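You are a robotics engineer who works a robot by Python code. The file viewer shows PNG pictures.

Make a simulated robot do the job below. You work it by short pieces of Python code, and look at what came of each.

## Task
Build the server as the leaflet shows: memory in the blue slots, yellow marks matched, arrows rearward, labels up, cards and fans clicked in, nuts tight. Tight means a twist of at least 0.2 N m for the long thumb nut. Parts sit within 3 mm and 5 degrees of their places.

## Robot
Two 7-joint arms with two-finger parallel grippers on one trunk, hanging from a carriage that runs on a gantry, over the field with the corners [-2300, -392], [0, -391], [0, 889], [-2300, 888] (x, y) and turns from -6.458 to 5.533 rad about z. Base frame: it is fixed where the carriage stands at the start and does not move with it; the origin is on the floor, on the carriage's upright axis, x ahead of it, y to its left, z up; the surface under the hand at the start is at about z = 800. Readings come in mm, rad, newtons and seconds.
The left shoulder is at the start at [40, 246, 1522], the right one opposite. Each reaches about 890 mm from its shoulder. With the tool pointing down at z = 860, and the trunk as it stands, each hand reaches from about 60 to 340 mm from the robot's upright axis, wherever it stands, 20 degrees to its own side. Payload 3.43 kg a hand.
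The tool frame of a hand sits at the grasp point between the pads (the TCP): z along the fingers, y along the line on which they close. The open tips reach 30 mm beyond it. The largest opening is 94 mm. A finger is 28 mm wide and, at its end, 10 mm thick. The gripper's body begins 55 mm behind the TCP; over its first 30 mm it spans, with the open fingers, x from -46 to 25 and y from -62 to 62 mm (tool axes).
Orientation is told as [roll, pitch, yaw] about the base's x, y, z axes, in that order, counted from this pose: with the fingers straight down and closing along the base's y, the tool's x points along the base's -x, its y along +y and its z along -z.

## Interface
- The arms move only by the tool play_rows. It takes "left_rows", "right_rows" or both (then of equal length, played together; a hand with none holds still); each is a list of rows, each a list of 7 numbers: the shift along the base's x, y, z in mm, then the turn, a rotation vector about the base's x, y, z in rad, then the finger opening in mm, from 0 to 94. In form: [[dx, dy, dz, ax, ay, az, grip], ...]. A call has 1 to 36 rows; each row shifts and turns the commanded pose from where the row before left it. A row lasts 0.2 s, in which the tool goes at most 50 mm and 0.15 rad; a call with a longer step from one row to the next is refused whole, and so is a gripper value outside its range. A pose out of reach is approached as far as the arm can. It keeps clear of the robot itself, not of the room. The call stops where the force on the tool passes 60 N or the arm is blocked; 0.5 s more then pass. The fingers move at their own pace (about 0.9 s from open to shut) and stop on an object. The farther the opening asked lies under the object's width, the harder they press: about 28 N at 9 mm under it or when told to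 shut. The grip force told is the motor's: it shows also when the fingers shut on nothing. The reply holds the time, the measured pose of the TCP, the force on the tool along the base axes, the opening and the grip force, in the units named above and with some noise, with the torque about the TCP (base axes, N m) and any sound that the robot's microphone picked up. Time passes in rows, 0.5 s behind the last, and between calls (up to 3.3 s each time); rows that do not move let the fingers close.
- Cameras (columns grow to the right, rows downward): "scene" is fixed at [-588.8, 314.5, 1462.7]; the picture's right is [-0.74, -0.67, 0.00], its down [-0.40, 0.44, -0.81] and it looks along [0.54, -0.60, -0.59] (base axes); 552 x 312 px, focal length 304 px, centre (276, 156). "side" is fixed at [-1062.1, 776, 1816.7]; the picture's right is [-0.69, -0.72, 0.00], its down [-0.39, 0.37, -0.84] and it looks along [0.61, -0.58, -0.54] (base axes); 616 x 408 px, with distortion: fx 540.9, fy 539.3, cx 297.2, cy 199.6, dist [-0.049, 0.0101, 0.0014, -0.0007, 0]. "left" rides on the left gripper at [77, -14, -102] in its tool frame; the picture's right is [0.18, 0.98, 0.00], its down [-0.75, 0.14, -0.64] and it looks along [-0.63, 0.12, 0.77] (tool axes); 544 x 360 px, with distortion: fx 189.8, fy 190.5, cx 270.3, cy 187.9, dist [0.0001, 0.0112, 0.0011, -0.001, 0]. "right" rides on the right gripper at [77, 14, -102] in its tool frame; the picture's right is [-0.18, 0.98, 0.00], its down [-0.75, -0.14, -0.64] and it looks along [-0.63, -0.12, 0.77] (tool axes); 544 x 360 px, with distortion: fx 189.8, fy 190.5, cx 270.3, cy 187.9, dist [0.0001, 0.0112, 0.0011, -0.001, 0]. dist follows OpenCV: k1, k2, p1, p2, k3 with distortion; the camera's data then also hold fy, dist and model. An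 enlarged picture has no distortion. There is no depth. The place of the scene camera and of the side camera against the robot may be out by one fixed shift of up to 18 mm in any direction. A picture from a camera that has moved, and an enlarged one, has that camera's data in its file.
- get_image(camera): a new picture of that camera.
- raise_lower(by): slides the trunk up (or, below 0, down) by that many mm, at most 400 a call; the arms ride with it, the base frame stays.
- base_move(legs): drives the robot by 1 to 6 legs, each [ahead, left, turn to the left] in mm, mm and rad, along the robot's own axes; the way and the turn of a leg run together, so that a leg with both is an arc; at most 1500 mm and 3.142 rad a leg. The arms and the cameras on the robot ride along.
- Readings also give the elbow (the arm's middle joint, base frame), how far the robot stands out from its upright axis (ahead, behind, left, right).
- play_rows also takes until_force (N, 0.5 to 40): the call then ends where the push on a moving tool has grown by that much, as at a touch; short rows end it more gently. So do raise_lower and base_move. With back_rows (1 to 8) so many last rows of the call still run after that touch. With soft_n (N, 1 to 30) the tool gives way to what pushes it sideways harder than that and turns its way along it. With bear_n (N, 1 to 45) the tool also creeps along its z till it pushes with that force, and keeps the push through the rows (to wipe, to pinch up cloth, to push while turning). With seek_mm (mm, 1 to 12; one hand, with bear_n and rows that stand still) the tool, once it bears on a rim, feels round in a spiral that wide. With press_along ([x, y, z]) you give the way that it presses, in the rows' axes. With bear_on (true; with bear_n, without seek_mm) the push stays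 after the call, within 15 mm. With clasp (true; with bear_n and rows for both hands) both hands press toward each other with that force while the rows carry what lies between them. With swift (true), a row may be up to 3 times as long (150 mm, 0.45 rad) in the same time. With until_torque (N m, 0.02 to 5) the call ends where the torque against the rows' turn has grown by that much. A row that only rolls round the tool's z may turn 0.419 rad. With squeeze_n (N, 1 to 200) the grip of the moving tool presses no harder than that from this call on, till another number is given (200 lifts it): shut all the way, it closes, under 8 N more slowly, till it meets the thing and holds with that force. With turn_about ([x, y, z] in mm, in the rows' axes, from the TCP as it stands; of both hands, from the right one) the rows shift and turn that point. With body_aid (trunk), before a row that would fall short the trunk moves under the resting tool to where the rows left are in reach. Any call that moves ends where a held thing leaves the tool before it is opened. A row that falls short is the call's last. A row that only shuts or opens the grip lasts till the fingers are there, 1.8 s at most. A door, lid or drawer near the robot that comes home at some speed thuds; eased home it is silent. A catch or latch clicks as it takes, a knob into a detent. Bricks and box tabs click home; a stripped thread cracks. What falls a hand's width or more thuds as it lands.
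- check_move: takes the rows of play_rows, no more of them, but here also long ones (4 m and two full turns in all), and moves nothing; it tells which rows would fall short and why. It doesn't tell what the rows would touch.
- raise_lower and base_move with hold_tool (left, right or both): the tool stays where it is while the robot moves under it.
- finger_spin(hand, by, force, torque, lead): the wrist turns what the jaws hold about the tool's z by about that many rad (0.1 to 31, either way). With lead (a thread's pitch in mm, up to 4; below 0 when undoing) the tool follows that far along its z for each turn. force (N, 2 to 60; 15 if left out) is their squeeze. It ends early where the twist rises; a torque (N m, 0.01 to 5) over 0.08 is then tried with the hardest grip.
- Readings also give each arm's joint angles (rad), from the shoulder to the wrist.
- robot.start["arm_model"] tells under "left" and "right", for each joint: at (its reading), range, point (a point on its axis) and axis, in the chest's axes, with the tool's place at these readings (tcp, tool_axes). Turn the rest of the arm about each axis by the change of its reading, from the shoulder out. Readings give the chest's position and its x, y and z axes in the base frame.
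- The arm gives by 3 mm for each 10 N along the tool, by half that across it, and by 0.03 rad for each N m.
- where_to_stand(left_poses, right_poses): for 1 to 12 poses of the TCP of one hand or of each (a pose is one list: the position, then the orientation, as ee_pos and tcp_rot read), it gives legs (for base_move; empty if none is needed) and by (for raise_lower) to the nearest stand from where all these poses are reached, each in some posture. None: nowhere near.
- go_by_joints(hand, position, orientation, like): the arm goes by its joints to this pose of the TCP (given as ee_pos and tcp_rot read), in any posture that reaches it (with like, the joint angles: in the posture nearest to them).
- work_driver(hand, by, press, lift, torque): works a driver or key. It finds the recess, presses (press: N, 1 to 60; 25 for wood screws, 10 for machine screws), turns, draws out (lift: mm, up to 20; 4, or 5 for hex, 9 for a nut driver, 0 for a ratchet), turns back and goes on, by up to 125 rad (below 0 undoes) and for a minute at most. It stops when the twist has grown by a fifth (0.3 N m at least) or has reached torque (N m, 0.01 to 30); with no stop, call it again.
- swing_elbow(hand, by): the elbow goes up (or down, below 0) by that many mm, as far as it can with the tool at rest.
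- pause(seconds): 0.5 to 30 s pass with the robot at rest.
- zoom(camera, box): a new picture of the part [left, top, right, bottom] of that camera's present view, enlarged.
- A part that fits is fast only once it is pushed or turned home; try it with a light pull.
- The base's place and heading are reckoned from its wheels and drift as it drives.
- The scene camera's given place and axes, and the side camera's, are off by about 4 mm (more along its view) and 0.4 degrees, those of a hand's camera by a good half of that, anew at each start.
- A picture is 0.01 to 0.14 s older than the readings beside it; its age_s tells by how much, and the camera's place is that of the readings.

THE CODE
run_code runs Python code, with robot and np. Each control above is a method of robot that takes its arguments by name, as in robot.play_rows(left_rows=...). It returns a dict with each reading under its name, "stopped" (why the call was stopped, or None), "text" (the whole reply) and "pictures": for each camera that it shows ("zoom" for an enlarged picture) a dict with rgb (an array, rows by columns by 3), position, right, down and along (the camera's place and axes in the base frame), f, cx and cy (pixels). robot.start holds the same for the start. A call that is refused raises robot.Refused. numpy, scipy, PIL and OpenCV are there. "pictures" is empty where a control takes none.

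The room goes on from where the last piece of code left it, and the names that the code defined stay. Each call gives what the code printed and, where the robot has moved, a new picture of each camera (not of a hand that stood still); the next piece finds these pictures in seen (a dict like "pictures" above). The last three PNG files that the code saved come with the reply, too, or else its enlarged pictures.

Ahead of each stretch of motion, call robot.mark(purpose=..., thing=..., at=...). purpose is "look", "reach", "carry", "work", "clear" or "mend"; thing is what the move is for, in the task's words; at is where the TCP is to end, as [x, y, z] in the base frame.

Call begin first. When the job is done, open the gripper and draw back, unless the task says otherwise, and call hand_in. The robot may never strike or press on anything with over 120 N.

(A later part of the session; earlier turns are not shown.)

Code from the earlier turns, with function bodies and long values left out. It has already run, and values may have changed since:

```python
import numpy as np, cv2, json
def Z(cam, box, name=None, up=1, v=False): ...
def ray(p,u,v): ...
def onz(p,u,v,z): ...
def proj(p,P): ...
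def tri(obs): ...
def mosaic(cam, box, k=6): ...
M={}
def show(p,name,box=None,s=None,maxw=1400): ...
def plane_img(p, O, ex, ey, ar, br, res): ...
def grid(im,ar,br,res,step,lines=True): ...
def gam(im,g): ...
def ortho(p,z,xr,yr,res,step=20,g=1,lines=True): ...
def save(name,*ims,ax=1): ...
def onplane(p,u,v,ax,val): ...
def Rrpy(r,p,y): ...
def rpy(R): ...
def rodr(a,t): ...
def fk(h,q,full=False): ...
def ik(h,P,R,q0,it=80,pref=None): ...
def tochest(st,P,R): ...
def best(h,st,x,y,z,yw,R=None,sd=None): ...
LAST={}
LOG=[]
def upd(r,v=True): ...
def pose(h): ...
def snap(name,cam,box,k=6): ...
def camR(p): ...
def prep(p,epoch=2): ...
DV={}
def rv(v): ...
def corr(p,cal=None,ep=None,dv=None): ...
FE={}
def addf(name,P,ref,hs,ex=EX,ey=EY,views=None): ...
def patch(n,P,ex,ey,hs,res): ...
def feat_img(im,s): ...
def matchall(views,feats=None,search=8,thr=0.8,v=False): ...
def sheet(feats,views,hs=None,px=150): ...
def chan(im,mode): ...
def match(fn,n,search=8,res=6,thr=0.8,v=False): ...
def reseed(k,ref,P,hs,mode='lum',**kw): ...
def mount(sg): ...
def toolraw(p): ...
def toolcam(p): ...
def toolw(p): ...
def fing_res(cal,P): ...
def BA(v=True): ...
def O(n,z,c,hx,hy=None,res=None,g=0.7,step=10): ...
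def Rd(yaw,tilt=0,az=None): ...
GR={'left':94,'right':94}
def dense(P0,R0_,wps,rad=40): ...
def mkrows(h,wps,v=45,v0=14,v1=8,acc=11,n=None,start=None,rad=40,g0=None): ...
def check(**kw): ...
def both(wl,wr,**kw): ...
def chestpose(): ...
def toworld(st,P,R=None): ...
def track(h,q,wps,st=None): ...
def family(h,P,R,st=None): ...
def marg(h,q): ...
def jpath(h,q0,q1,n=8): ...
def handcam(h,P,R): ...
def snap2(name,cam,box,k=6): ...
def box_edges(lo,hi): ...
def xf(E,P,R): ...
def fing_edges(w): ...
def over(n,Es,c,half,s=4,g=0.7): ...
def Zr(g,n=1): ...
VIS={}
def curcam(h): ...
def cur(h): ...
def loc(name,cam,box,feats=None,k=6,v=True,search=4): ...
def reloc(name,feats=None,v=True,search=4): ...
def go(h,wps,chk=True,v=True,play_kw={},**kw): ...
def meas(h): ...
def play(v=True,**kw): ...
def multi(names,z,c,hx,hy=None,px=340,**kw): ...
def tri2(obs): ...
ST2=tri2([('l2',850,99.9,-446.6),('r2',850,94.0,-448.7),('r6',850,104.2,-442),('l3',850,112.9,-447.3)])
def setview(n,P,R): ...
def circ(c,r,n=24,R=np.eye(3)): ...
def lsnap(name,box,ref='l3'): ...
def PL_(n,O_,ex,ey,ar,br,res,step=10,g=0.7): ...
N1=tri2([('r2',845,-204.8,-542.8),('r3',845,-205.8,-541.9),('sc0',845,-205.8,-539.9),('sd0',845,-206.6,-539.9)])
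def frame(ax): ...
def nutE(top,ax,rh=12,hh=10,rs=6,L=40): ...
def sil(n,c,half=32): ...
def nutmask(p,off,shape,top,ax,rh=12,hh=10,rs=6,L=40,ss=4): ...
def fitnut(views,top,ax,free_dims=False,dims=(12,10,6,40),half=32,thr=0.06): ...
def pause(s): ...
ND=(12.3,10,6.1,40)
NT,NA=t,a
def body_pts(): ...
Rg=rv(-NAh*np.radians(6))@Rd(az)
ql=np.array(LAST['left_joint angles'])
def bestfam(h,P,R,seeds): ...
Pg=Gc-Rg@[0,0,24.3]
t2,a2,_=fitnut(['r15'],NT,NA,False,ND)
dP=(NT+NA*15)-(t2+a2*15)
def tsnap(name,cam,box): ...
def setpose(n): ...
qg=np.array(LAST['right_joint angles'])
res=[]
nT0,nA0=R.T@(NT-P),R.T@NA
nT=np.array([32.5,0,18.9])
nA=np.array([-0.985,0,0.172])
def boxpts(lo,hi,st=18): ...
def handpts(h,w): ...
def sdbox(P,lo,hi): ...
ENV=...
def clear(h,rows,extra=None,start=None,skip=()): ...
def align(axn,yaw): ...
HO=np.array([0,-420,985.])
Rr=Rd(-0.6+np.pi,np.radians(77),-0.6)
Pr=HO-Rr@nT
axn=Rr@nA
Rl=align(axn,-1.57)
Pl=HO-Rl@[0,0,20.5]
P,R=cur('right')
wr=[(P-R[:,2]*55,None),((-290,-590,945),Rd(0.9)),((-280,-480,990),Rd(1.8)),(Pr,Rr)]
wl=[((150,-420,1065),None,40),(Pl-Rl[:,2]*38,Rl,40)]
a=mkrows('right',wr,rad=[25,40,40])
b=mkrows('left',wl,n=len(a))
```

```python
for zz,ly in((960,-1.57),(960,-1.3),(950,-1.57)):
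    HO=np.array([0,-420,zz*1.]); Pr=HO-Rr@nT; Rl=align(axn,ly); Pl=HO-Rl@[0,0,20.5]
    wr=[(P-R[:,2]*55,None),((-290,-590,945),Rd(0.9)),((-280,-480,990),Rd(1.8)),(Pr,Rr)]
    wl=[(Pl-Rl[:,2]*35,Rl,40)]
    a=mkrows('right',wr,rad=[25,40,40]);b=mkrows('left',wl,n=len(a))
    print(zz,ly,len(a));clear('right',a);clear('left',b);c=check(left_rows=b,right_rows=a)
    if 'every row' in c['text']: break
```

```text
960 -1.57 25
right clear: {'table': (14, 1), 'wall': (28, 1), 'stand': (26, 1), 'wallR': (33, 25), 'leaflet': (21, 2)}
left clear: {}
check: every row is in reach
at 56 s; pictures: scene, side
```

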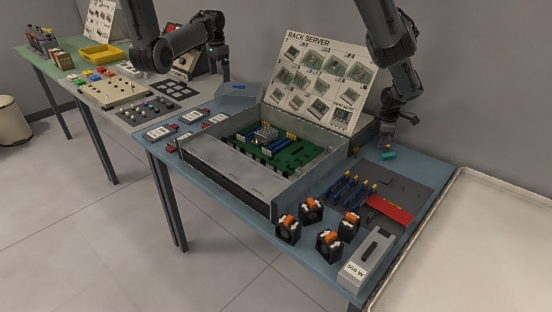

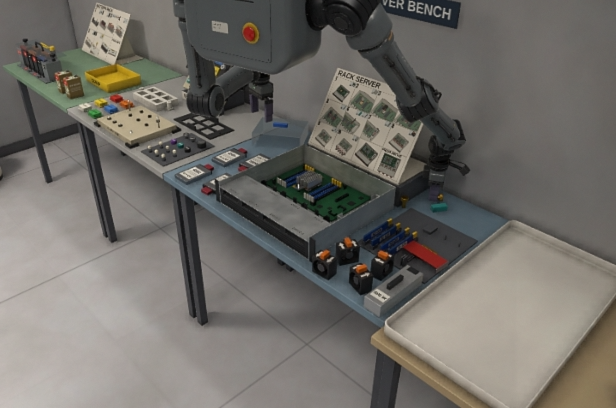

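```python
robot.mark(purpose='mend',thing='fallen long thumb nut (pass it upright to the left hand)',at=Pr.tolist())
play(left_rows=b,right_rows=a)
loc('l17','left',[60,0,440,215]); tsnap('l17n','left',[230,100,321,200]); tsnap('r17','right',[200,70,340,190]); snap2('sc17','scene',[245,85,337,150])
show(gam(M['l17']['rgb'],0.7),'a.png');show(gam(M['r17']['rgb'],0.7),'b.png');show(gam(M['sc17']['rgb'],0.7),'c.png',s=2)
```

```text
t 61.5 stopped: None
  > left joints allow a turn about the tool's z of: [1.745, -3.491]
  > right joints allow a turn about the tool's z of: [6.109, -0.698]
  > stops so far: 1
  left [   3.3 -423.  1016.5] rpy [-0.045, 0.034, -1.575] F [-0.4, -0.4, 0.1] T [-0.01, -0.01, -0.01] w 39.5 gf 0.0 
     q [0.03, -0.077, -0.81, 1.637, 0.168, -1.717, 0.436]
  right [ -21.  -405.8  934.7] rpy [0.005, 1.348, 2.548] F [-0.5, 0.6, -0.3] T [0.01, 0.0, 0.01] w 11.1 gf 28.1 
     q [-0.175, 0.586, -1.031, 1.459, 0.344, 0.405, -2.786]
  base [-0.3, -97.0, -1.364] chest [-2.2, -96.2, 1520.8]
  est left [   2.55 -421.75 1015.41] [-0.046, 0.032, -1.571] commanded (measured differs by [ 0.3 -1.4  1. ])
  est right [ -21.23 -405.47  932.58] [0.0, 1.344, 2.542] commanded (measured differs by [-1.2  0.   1.1])
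l17 dv [ 0.15 -0.03  0.21 -0.36  0.29 -1.02] [('tri', 0.01), ('chip3', 0.02)]
l17 tool [   2.52 -423.33 1016.63] rpy mrad [  -45.25    33.97 -1573.43] raw [   2.48 -423.25 1016.39] ee [   3.3 -423.  1016.5]
a.png scale 0.6194690265486725 (792, 1400, 3)
b.png scale 1 (717, 838, 3)
c.png scale 2 (782, 1106, 3)
at 61 s; pictures: scene, right, left, side, a.png, b.png, c.png
```

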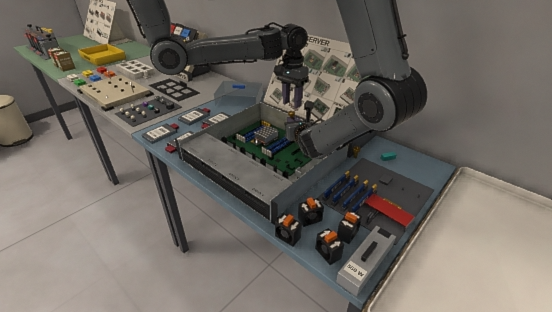

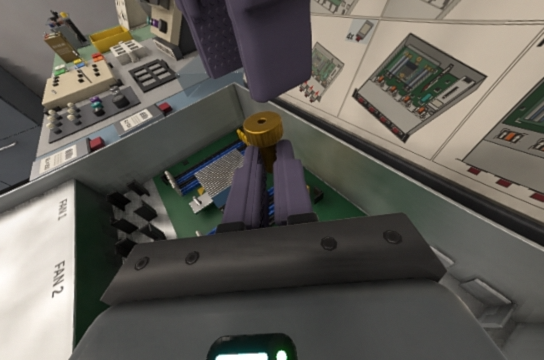

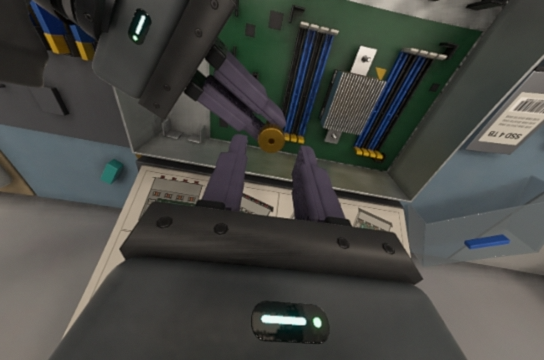

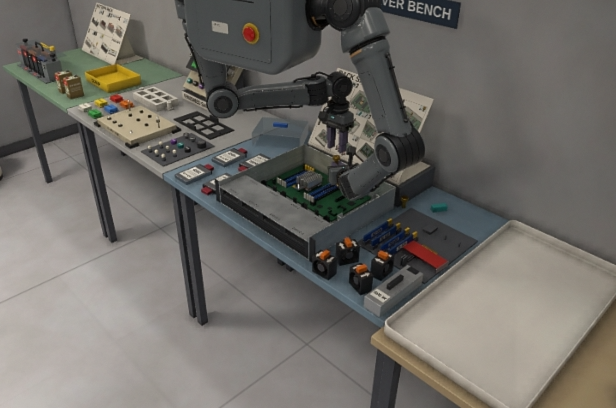

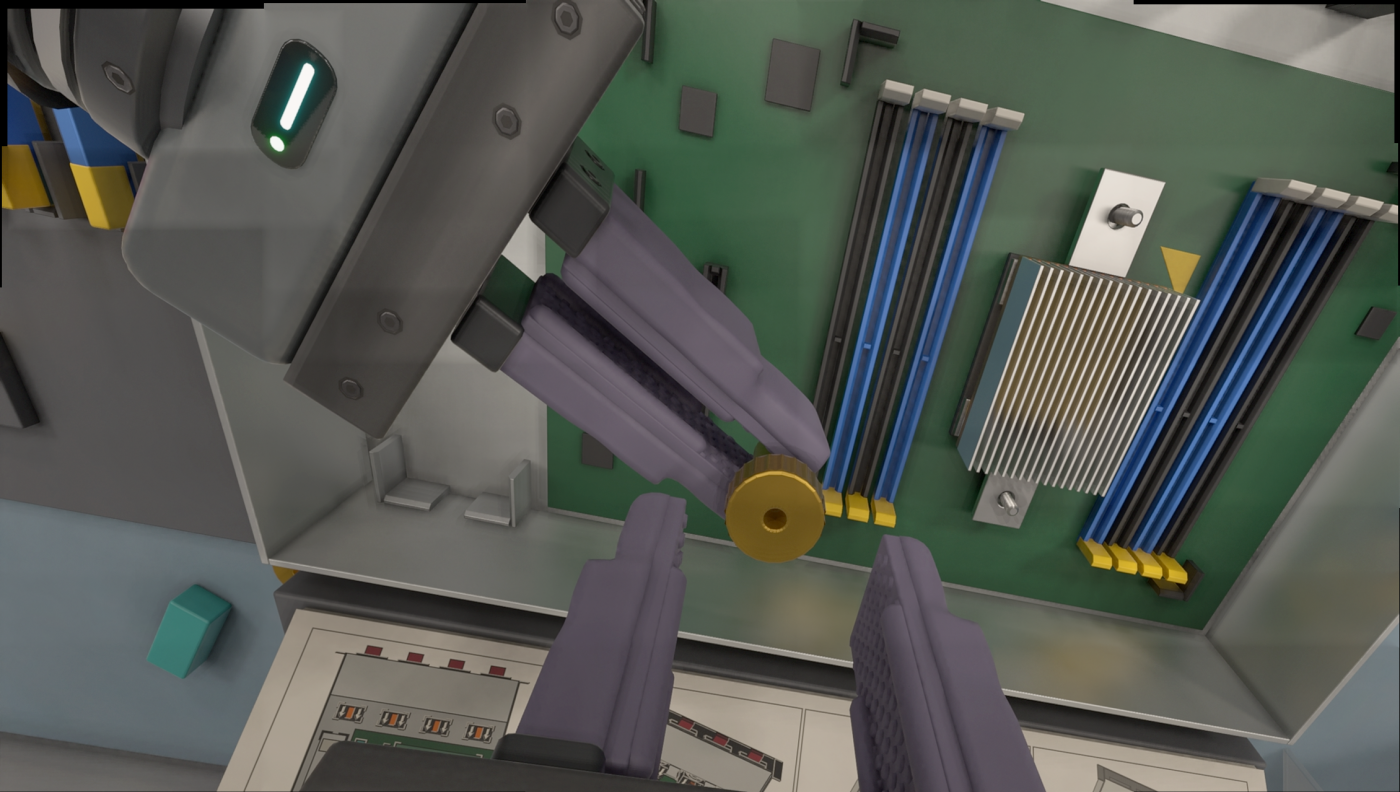

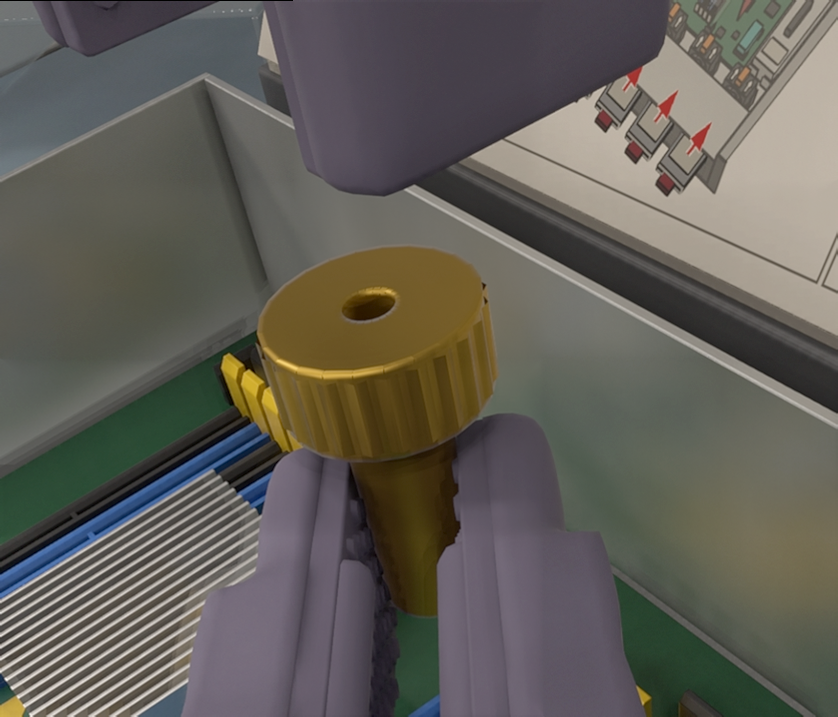

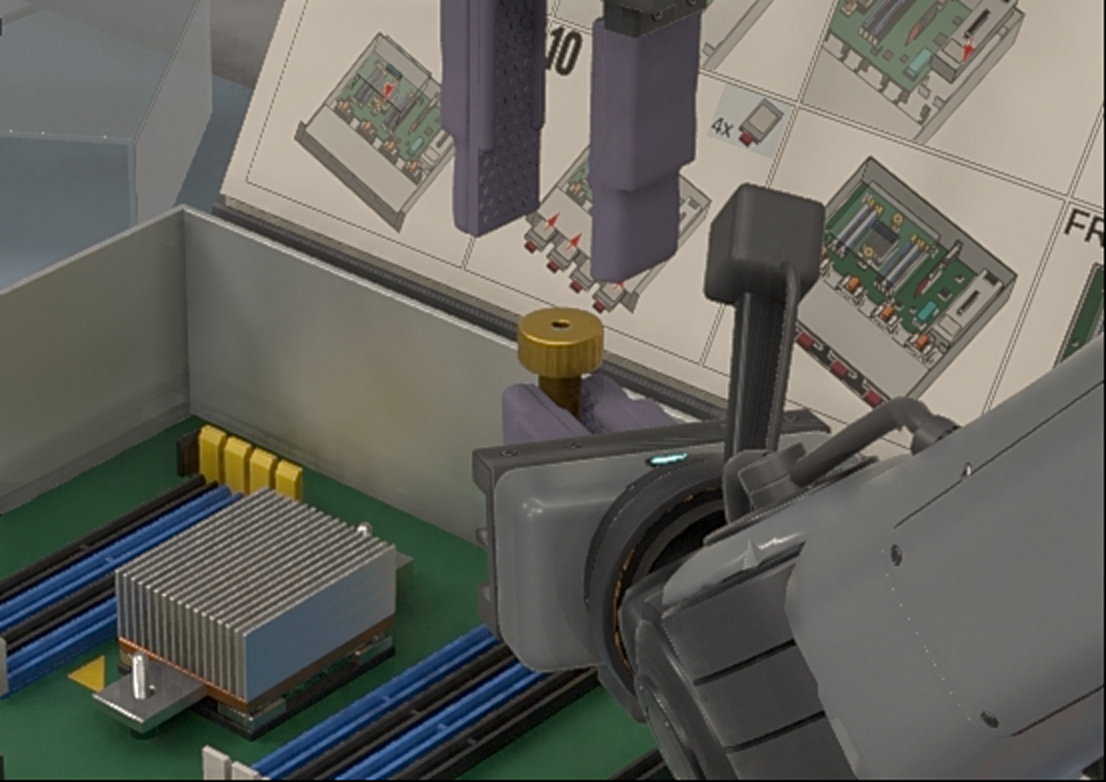

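```python
P,R=meas('right'); setview('r17',P,R)
top,e=tri([(M['l17'],775/0.61947,519/0.61947),(M['sc17'],561/2-0.25,324/2-0.25)]);print(top,e,'by right arm',P+R@nT)
ax=R@nA; Pl_,Rl_=cur('left'); print('axis in left tool',Rl_.T@ax*1000,'top in left tool',Rl_.T@(top-Pl_))
save('a.png',over('r17T',[nutE(nT,nA,*ND)],nT+nA*12,35,None)[110:570,110:570],over('l17',[nutE(top,ax,*ND)],top+ax*5,30,None)[110:570,110:570],over('sc17',[nutE(top,ax,*ND)],top+ax*10,35,None)[110:570,110:570])
```

```text
[   0.21 -420.99  962.47] [0.22952190658986835, 0.2295219065898184] by right arm [  -1.04 -420.25  961.58]
axis in left tool [ -6.32   3.89 999.88] top in left tool [ 0.49  0.14 54.26]
at 61 s; pictures: a.png
```

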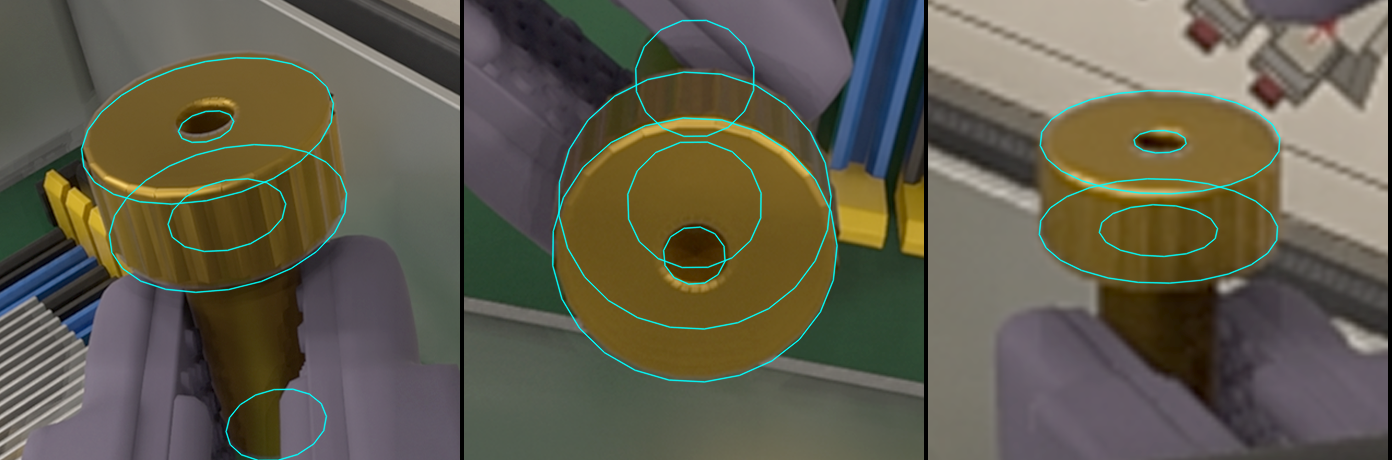

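```python
Rl=align(ax,-1.57); Pl=top-Rl@[0,0,19.7]
rows=mkrows('left',[(Pl,Rl,40)],v=12,v0=8,v1=4,acc=4)+Zr(0)
play(left_rows=rows)
print('right',LAST['right_wrist_force'],LAST['right_wrist_torque'])
if 22<LAST['left_grip_width']<27: play(right_rows=Zr(34))
tsnap('l18','left',[225,110,316,200])
tl_,al_,_=fitnut(['l18T'],(0,0,19.7),(0,0,1),False,ND,half=22)
save('a.png',over('l18T',[nutE((0,0,19.7),(0,0,1),*ND),fing_edges(LAST['left_grip_width'])],np.array([0,0,30.]),28,None))
```

```text
t 63.4 stopped: None
  > left joints allow a turn about the tool's z of: [2.967, -1.92]
  > stops so far: 1
  left [   1.4 -420.7  981.7] rpy [-0.046, 0.025, -1.569] F [-0.5, -0.1, 0.6] T [0.04, 0.01, -0.04] w 22.6 gf 28.3 
     q [0.014, -0.079, -0.803, 1.55, 0.166, -1.614, 0.435]
  est left [   1.06 -421.56  982.14] [-0.043, 0.029, -1.571] commanded (measured differs by [-0.4  0.5 -0.2])
right [0.6, -0.1, -0.4] [0.0, -0.01, 0.01]
t 64.2 stopped: None
  > right joints allow a turn about the tool's z of: [6.109, -0.698]
  > stops so far: 1
  right [ -21.3 -406.2  934.8] rpy [0.005, 1.345, 2.549] F [0.2, -1.4, 0.2] T [0.01, 0.05, -0.01] w 34.3 gf 0.1 
     q [-0.175, 0.586, -1.031, 1.461, 0.344, 0.401, -2.786]
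  est right [ -21.23 -405.47  932.58] [0.0, 1.344, 2.542] commanded (measured differs by [-0.  -0.1  0. ])
top [-1.79  1.26 20.77] axis [-0.007, -0.044, 0.999] az -99.0 el 87.5 dims [12.3 10.   6.1 40. ] cost 6331
at 64 s; pictures: scene, right, left, side, a.png
```

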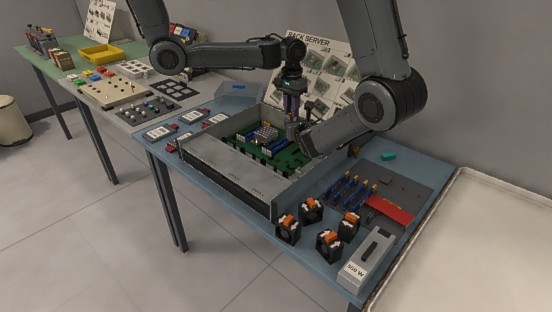

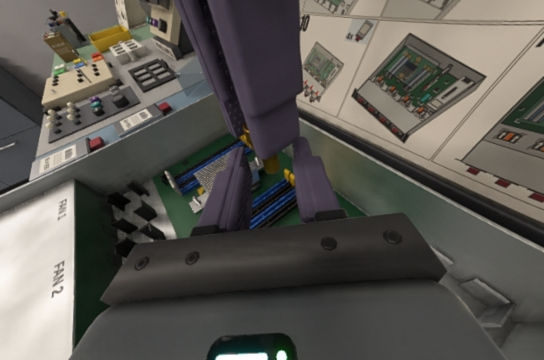

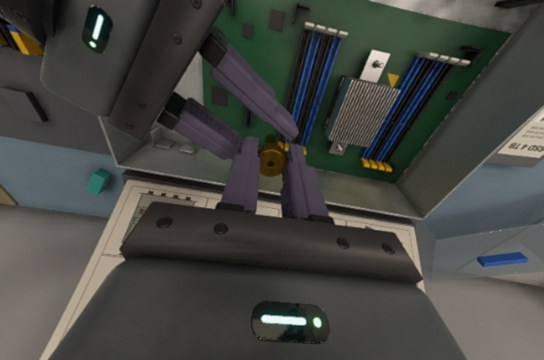

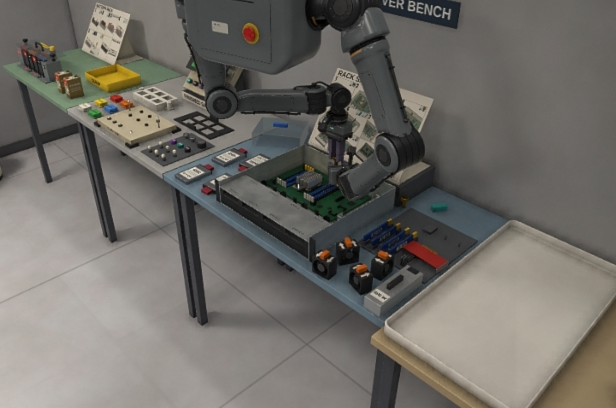

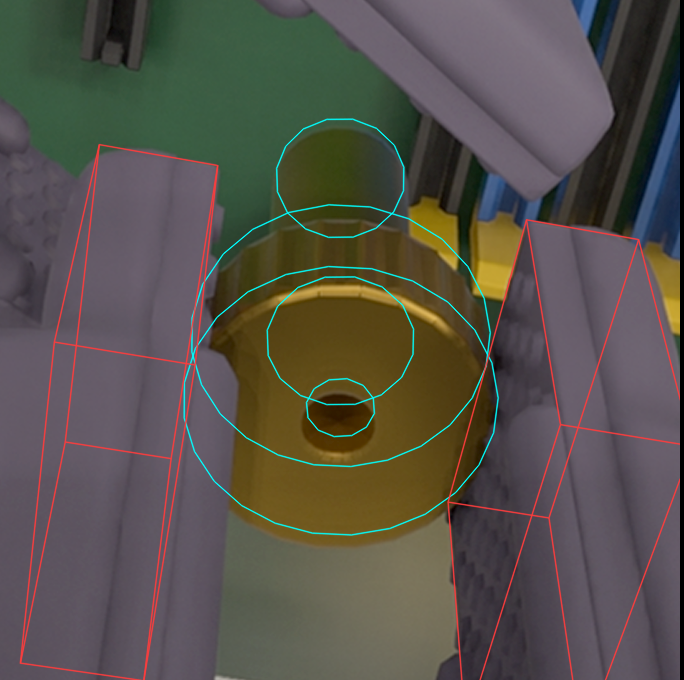

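```python
loc('l18b','left',[250,10,440,180]); P,R=cur('left'); setview('l18',P,R)
snap2('sc18','scene',[245,95,337,147]); snap2('sd18','side',[290,140,393,208]); snap2('r18','right',[220,110,311,200]); setview('r18',*meas('right'))
t_=P+R@[0,0,19.7]; E=[nutE(t_,R[:,2],*ND),xf(fing_edges(22.6),P,R)]
save('a.png',*[over(n,E,t_+R[:,2]*15,38,None)[110:570,110:570] for n in('sc18','sd18','r18')])
```

```text
l18b dv [ 0.13  0.56 -0.17 -0.04 -0.69  0.59] [('tri', 0.01)]
l18b tool [   1.05 -420.31  981.37] rpy mrad [  -44.47    26.97 -1567.18] raw [   0.8  -420.87  981.53] ee [   1.6 -420.6  981.5]
at 64 s; pictures: a.png
```

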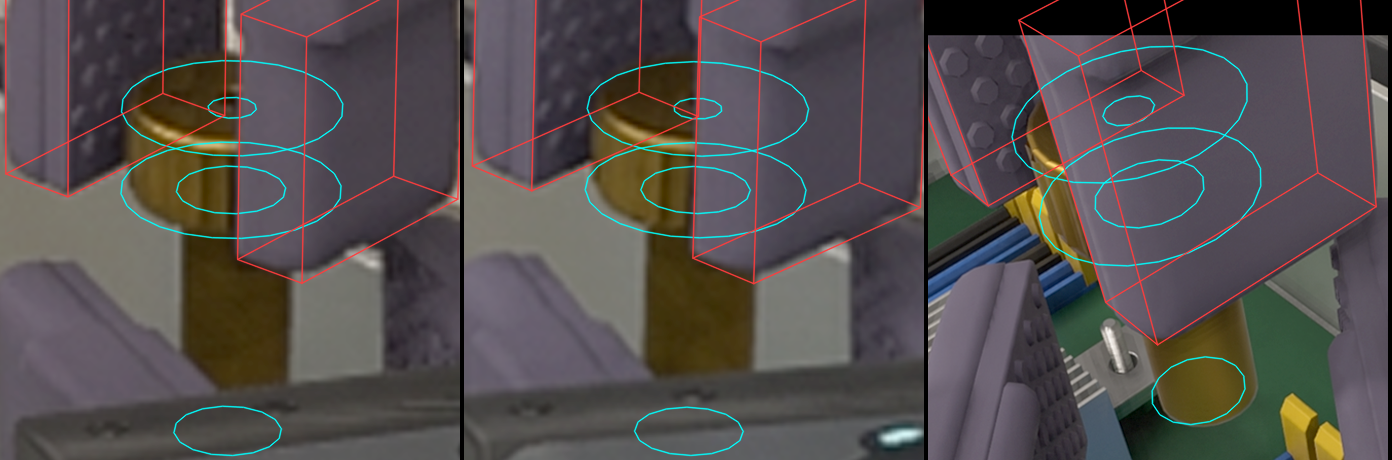

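```python
lT=np.array([-0.95,0,19.0]); lB=lT+[0,0,40]
P,R=cur('right'); Pl_,Rl_=cur('left')
Rn1=Rd(0.0,np.radians(20),0.0); G1=N1+[-4.0,0,-5]; Pn1=G1-Rn1@[0,0,24]
wr=[(P-R[:,2]*70+[0,0,12],None,34),((-230,-420,985),Rd(1.3,0.45,-0.3),40),(Pn1-Rn1[:,2]*70+[-10,20,0],Rn1),(Pn1-Rn1[:,2]*38,None)]
Rs=Rd(-0.3); Ps=ST2+[0,0,16]-Rs@lB
a=mkrows('right',wr,rad=[25,40,25]); b=[[0,0,0,0,0,0,0]]*2+mkrows('left',[(Pl_+[20,-5,0],None),(Ps+[-10,0,25],Rs),(Ps,None)],n=len(a)-2,rad=[10,12])
print(len(a),len(b));clear('right',a);clear('left',b,extra=boxpts((-6,-6,30),(6,6,59)));c=check(left_rows=b,right_rows=a)
clear('right',mkrows('right',[(Pn1,None,40)],start=(Pn1-Rn1[:,2]*38,Rn1)),start=(Pn1-Rn1[:,2]*38,Rn1))
```

```text
28 28
right clear: {'stand': (16, 28), 'wallR': (23, 28), 'wallB': (23, 28), 'leaflet': (30, 28)}
left clear: {'heatsink': (10, 28)}
check: every row is in reach
right clear: {'table': (24, 3), 'stand': (3, 3), 'wallR': (10, 3), 'wallB': (10, 3), 'leaflet': (19, 3)}
at 64 s; pictures: scene, side
```

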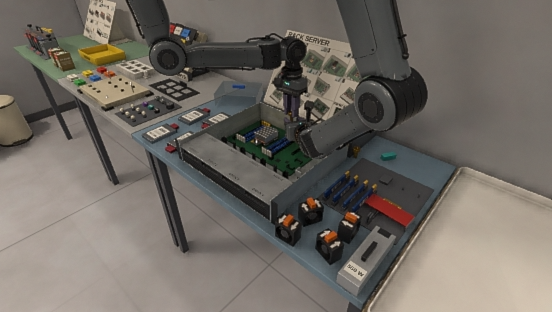

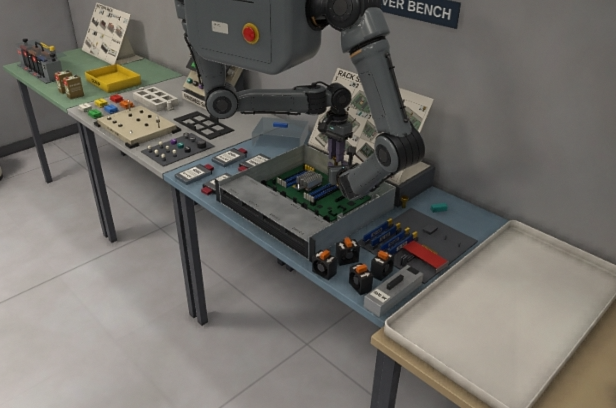

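```python
robot.mark(purpose='carry',thing='long thumb nut (rear stud)',at=(ST2-Rs@lB).tolist())
play(left_rows=b,right_rows=a)
# more board features for later views
reseed('chip4','l2',onz(M['l2'],*proj(M['l2'],[-16.5,-330,813])[0],813),11,'grn'); reseed('chip5','l2',onz(M['l2'],*proj(M['l2'],[217,-359.5,813])[0],813),8,'grn')
for k in('chip4','chip5'): FE[k]['sig']=0; FE[k]['P'][2]=FE['chip1']['P'][2]; FE[k]['P']=onz(M['l2'],*FE[k]['obs']['l2'],FE['chip1']['P'][2])
loc('l19','left',[90,0,470,215]); snap2('sc19','scene',[235,100,327,152])
P,R=cur('left');E=[nutE(P+R@lT,R[:,2],*ND),circ(ST2,1.5)+circ(ST2-[0,0,14.2],2.5)]
save('a.png',over('l19',E,ST2+[0,0,15],35,None),over('sc19',E,ST2+[0,0,25],45,None))
show(gam(M['l19']['rgb'],0.7),'b.png')
print(P+R@lB-ST2)
```

```text
t 70.3 stopped: None
  > left joints allow a turn about the tool's z of: [6.283, -0.175]
  > right joints allow a turn about the tool's z of: [4.538, -3.491]
  > stops so far: 1
  left [ 103.7 -449.9  914.1] rpy [-0.003, -0.001, -0.304] F [0.7, -0.1, 0.5] T [0.02, 0.02, 0.0] w 22.6 gf 27.6 
     q [0.0, -0.124, -0.585, 1.363, 0.635, -1.398, 1.019]
  right [-228.6 -546.5  896.5] rpy [-0.002, -0.348, 0.001] F [-0.1, -0.2, 0.1] T [0.02, 0.01, 0.03] w 40.4 gf 0.0 
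     q [0.201, 0.712, -0.555, 1.257, -1.019, -0.365, 0.019]
  base [-0.3, -97.0, -1.364] chest [-2.3, -96.2, 1520.9]
  est left [ 102.47 -450.57  915.81] [0.0, 0.0, -0.3] commanded (measured differs by [ 1.2  1.5 -1.6])
  est right [-229.06 -544.18  895.18] [0.0, -0.349, -0.0] commanded (measured differs by [ 0.5 -1.6 -0.3])
l19 dv [-0.27 -0.25 -0.34 -0.71 -0.93 -1.46] [('chip5', 0.01)]
l19 tool [ 103.79 -449.53  914.39] rpy mrad [  -2.48    0.47 -302.21] raw [ 103.97 -449.09  914.65] ee [ 103.7 -449.9  914.1]
b.png scale 0.618921308576481 (792, 1400, 3)
[ 1.24  0.9  14.58]
at 70 s; pictures: scene, right, left, side, a.png, b.png
```

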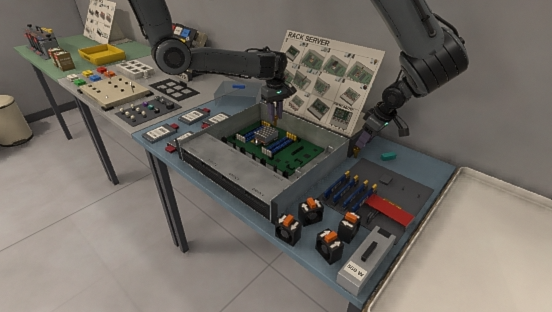

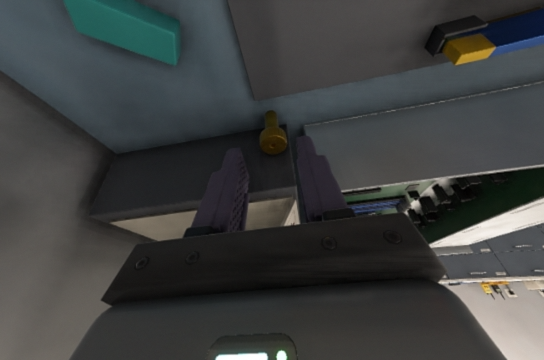

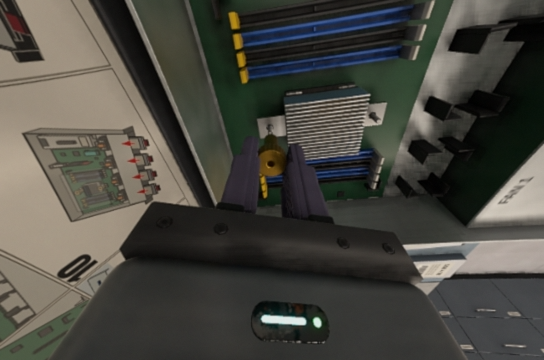

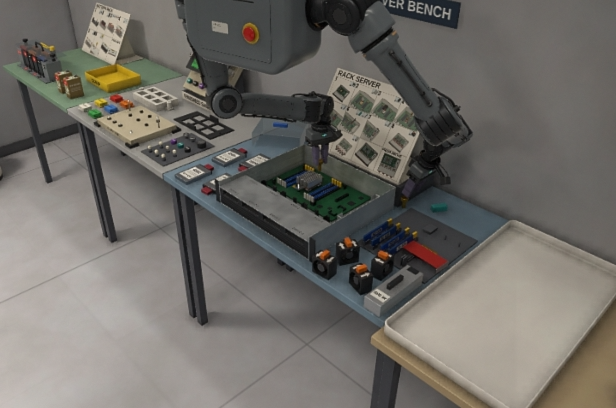

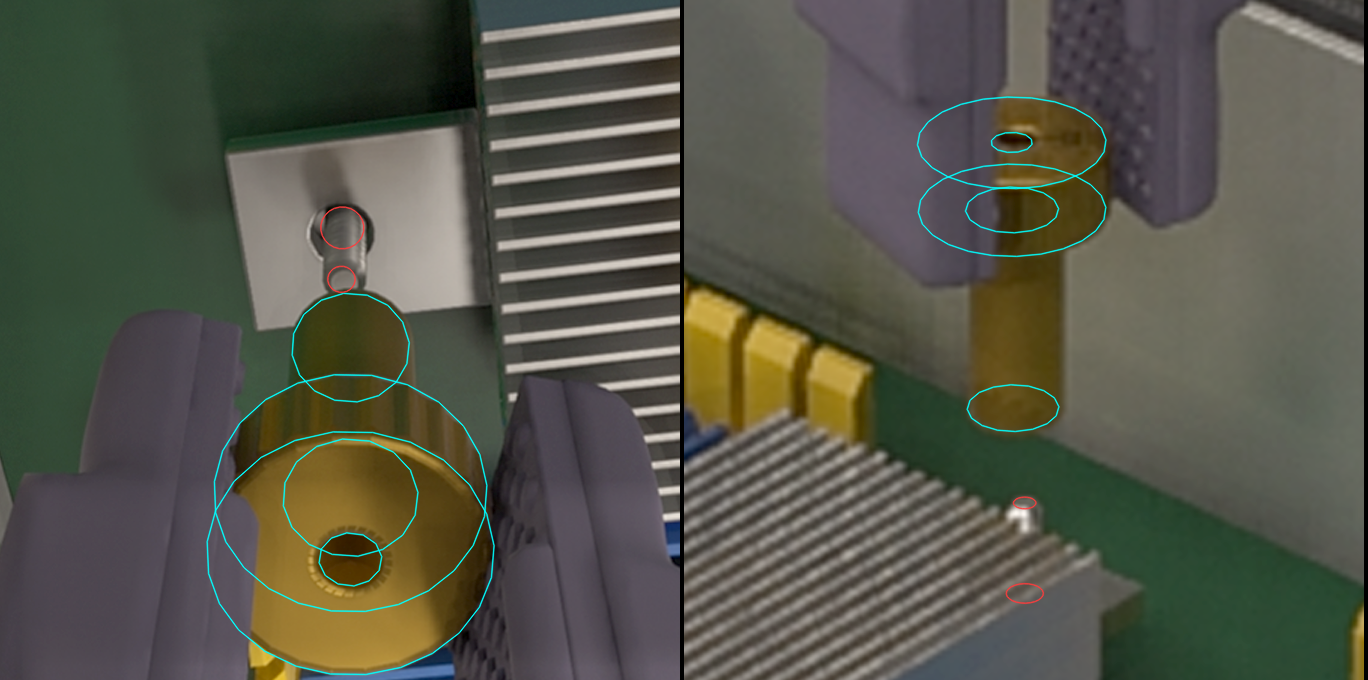

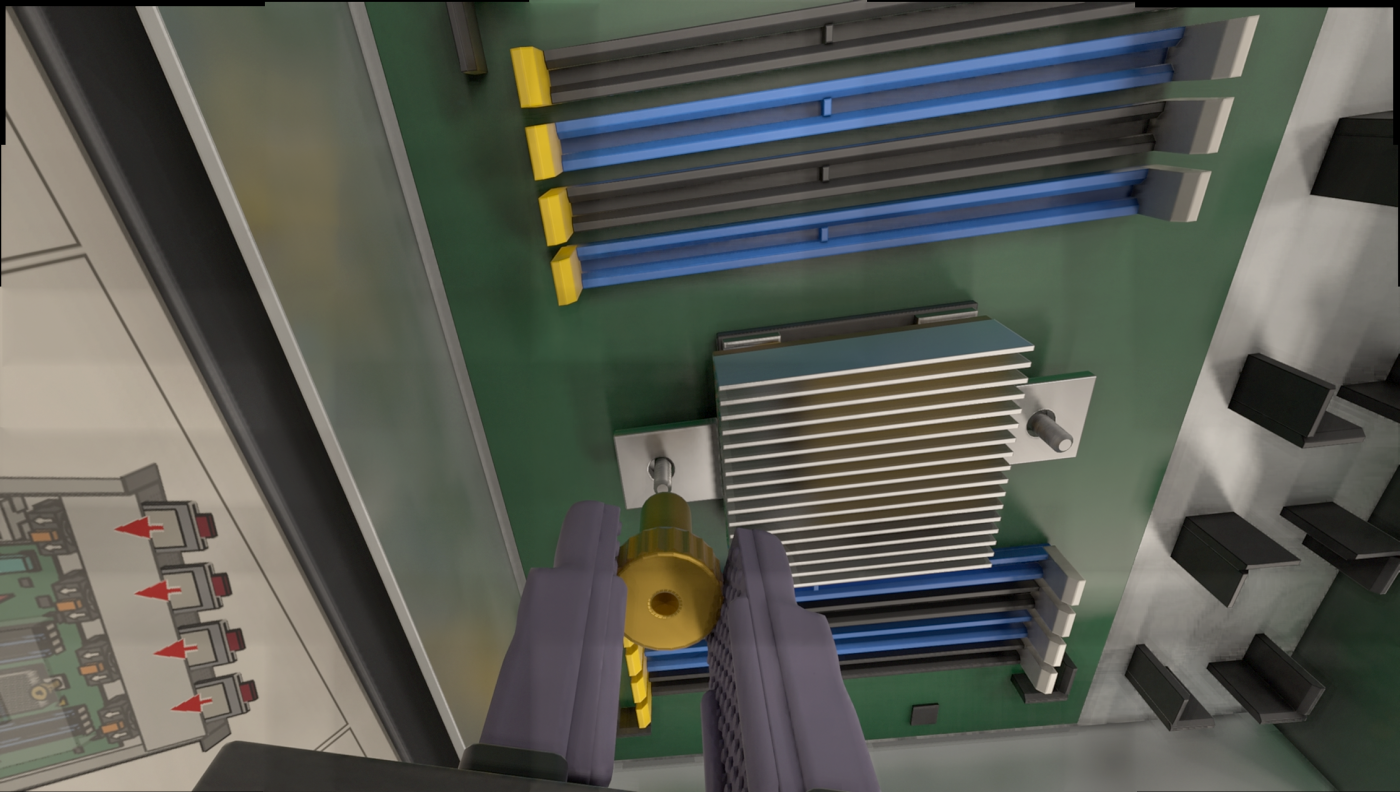

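```python
P,R=cur('left'); z0=(P+R@lB)[2]
rows=[[-0.9,-0.75,-4,0.002,0,0,0],[0,0,-4,0,0,0,0],[0,0,-3,0,0,0,0]]+[[0,0,-1.5,0,0,0,0]]*13
r=play(left_rows=rows,until_force=3)
loc('l20','left',[200,60,400,215]); snap2('sc20','scene',[235,100,327,152])
P,R=cur('left');E=[nutE(P+R@lT,R[:,2],*ND),circ(ST2,1.5)+circ(ST2-[0,0,14.2],2.5)]
save('a.png',over('l20',E,ST2+[0,0,15],35,None),over('sc20',E,ST2+[0,0,25],45,None))
print(P+R@lB-ST2)
```

```text
t 73.8 stopped: stopped in row 15 (left hand): the force on the tool changed by as much as was asked; the commanded pose now lies on the row's line, as far along as the tool got
  > left joints allow a turn about the tool's z of: [6.283, 0.0]
  > stops so far: 1
  > stopped in row 15 (left hand): the force on the tool changed by as much as was asked; the commanded pose now lies on the row's line, as far along as the tool got
  left [ 103.1 -451.1  889.5] rpy [-0.003, -0.001, -0.304] F [1.0, 0.5, -0.4] T [-0.02, -0.01, 0.0] w 22.4 gf 28.2 
     q [0.002, -0.168, -0.52, 1.267, 0.585, -1.307, 1.018]
  est left [ 102.56 -450.69  889.86] [-0.002, 0.0, -0.304] measured
l20 dv [ 0.06 -0.12 -0.64 -1.55 -0.21  0.04] [('chip5', 0.02)]
l20 tool [ 102.2  -450.5   889.58] rpy mrad [  -1.65    0.75 -303.29] raw [ 102.12 -450.22  890.19] ee [ 103.1 -451.1  889.5]
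[ -0.34  -0.01 -10.23]
at 74 s; pictures: scene, left, side, a.png
```

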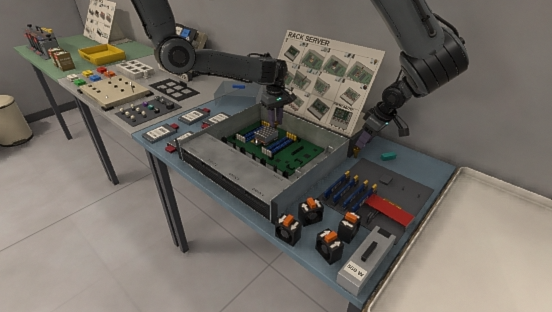

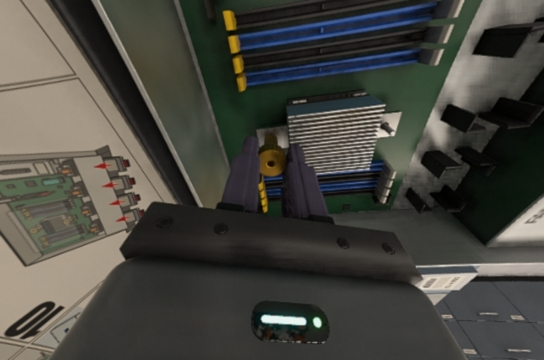

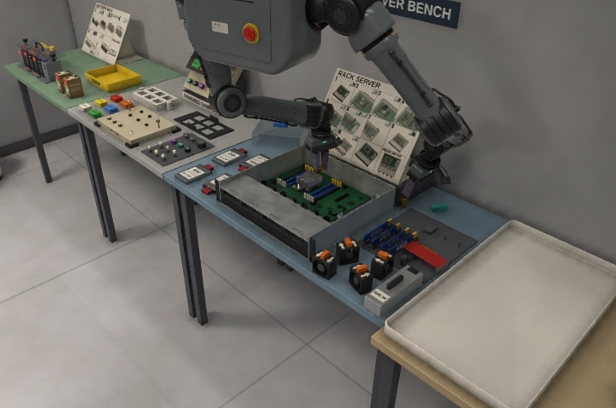

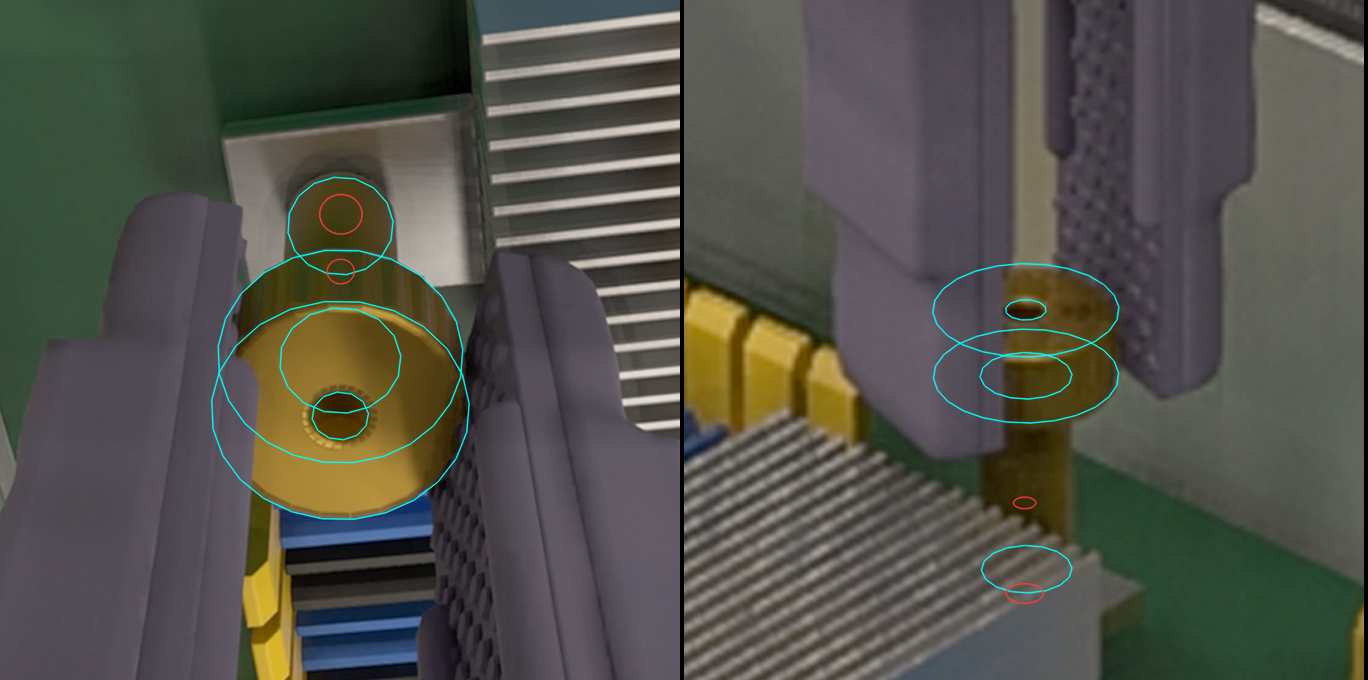

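```python
robot.mark(purpose='work',thing='long thumb nut (rear stud)',at=[ST2[0],ST2[1],885.6])
play(left_rows=[[0,0,0,0,0,0,30],[1.0,-0.35,0,0,0,0,30]])
r=upd(robot.finger_spin(hand='left',by=31,force=15,torque=0.3,lead=0.8),'left'); GR['left']=r['left_grip_width']
print({k:v for k,v in r.items() if not k.startswith(('left','right','chest','pictures','text'))})
snap2('sc21','scene',[235,100,327,152])
save('a.png',*[over('sc21',[nutE(ST2+[0,0,zz-ST2[2]],(0,0,-1),*ND)],ST2+[0,0,25],45,None) for zz in(870.6,866.6)])
```

```text
t 74.7 stopped: None
  > left joints allow a turn about the tool's z of: [6.283, 0.0]
  > stops so far: 1
  left [ 103.6 -451.3  889.1] rpy [-0.003, -0.001, -0.304] F [0.1, -0.8, -0.3] T [-0.02, 0.0, -0.01] w 29.4 gf 0.1 
     q [0.0, -0.166, -0.517, 1.267, 0.583, -1.307, 1.016]
  est left [ 103.2  -450.85  889.58] [-0.002, 0.001, -0.303] commanded (measured differs by [ 0.6  0.7 -0.9])
t 139.9 stopped: None
  > stops so far: 1
  > fingers rolled: 21.136
  > strokes: 7
  left [ 105.3 -449.8  884.5] rpy [0.001, 0.005, 0.553] F [0.1, 0.8, -0.1] T [0.02, 0.0, 0.02] w 36.1 gf 0.1 
     q [0.979, 0.12, -1.988, 1.185, -0.895, -0.368, -1.735]
{'stopped': None, 'clock': 139.9, 'trunk travel left (down, up)': [-675.0, 106.0], 'robot x, y, heading': [-0.3, -97.0, -1.364], 'stands out': [457.0, 94.0, 340.0, 536.0], 'stops so far': 1, 'fingers rolled': 21.136, 'strokes': 7}
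at 140 s; pictures: scene, left, side, a.png
```

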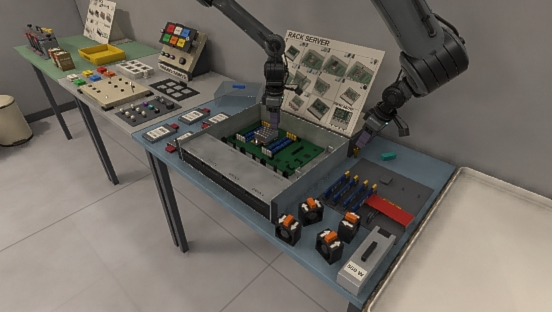

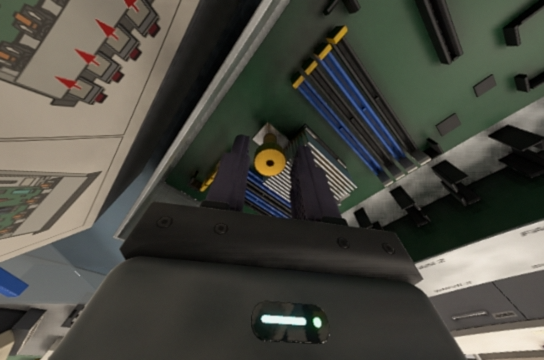

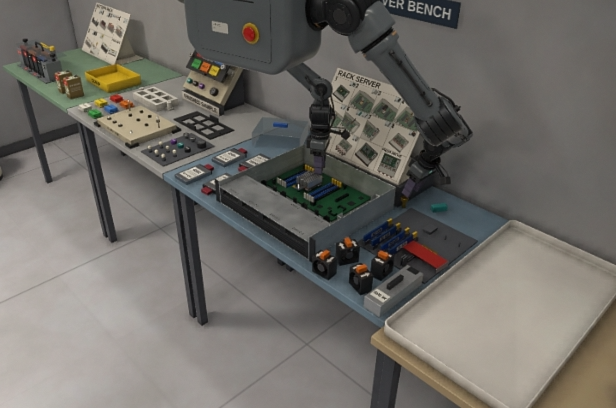

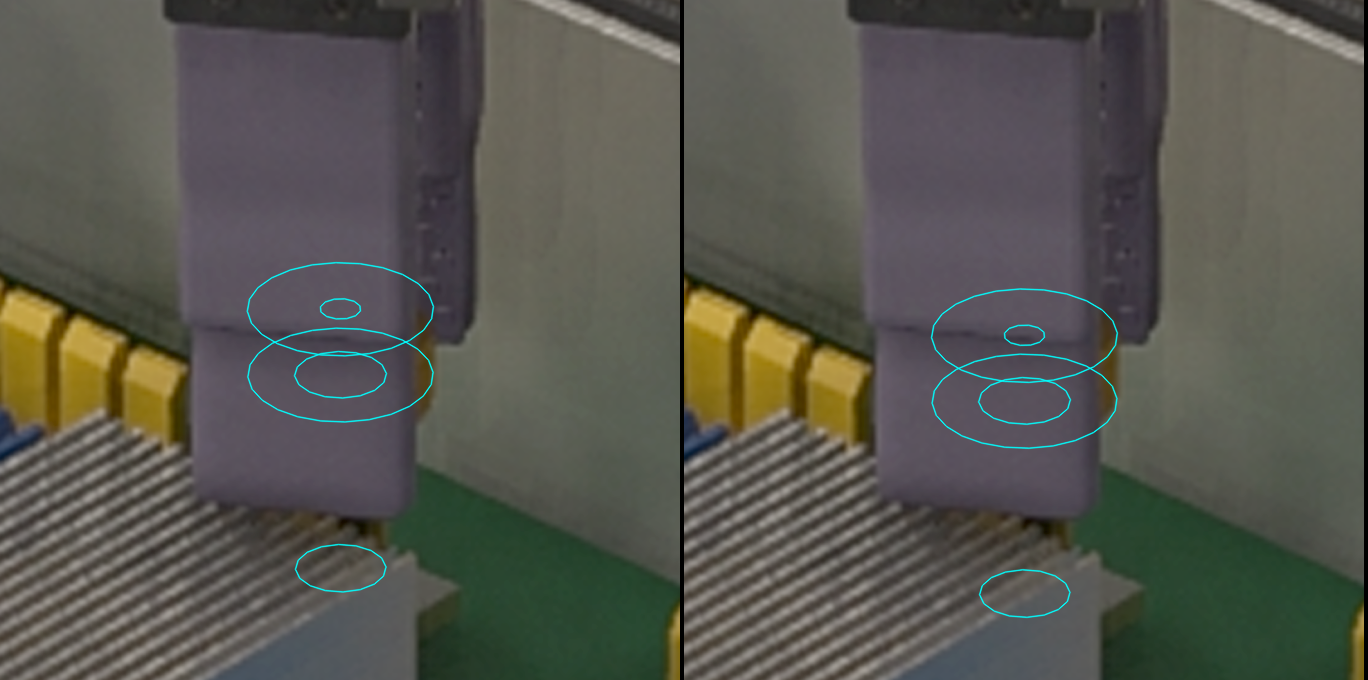

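```python
print(LOG[-1])
loc('l21','left',[200,10,480,215])
save('a.png',*[over('l21',[nutE(ST2+[0,0,zz-ST2[2]],(0,0,-1),*ND)],ST2+[0,0,10],28,None) for zz in(868,866.6)])
```

```text
clock: 139.9
left_ee_pos: [105.3, -449.8, 884.5]
left_tcp_rot: [0.001, 0.005, 0.553]
left_wrist_force: [0.1, 0.8, -0.1]
left_mean force: [0.56, -0.77, -0.19]
left_wrist_torque: [0.02, 0.0, 0.02]
left_grip_width: 36.1
left_gripper_force: 0.1
left_joint angles: [0.979, 0.12, -1.988, 1.185, -0.895, -0.368, -1.735]
left_elbow: [315.8, -350.2, 1321.2]
right_ee_pos: [-229.0, -546.6, 896.8]
right_tcp_rot: [-0.002, -0.348, 0.001]
right_wrist_force: [-0.2, -0.3, -0.3]
right_mean force: [-0.22, -0.13, 0.03]
right_wrist_torque: [0.01, 0.0, 0.0]
right_grip_width: 40.4
right_gripper_force: 0.0
right_joint angles: [0.199, 0.714, -0.555, 1.258, -1.019, -0.365, 0.021]
right_elbow: [-424.7, -306.4, 1267.0]
trunk travel left (down, up): [-675.0, 106.0]
robot x, y, heading: [-0.3, -97.0, -1.364]
stands out: [457.0, 94.0, 340.0, 536.0]
chest position: [-2.3, -96.3, 1521.0]
chest axes: [[0.2058, -0.9786, 0.0], [0.9786, 0.2058, 0.0], [0.0, 0.0, 1.0]]
stops so far: 1
fingers rolled: 21.136
strokes: 7
l21 dv [-0.96 -0.61  0.42  2.05 -1.53 -0.03] [('chip4', 0.02)]
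l21 tool [ 103.44 -449.48  884.46] rpy mrad [  0.62   8.72 554.51] raw [ 104.24 -449.08  883.85] ee [ 105.3 -449.8  884.5]
at 140 s; pictures: a.png
```

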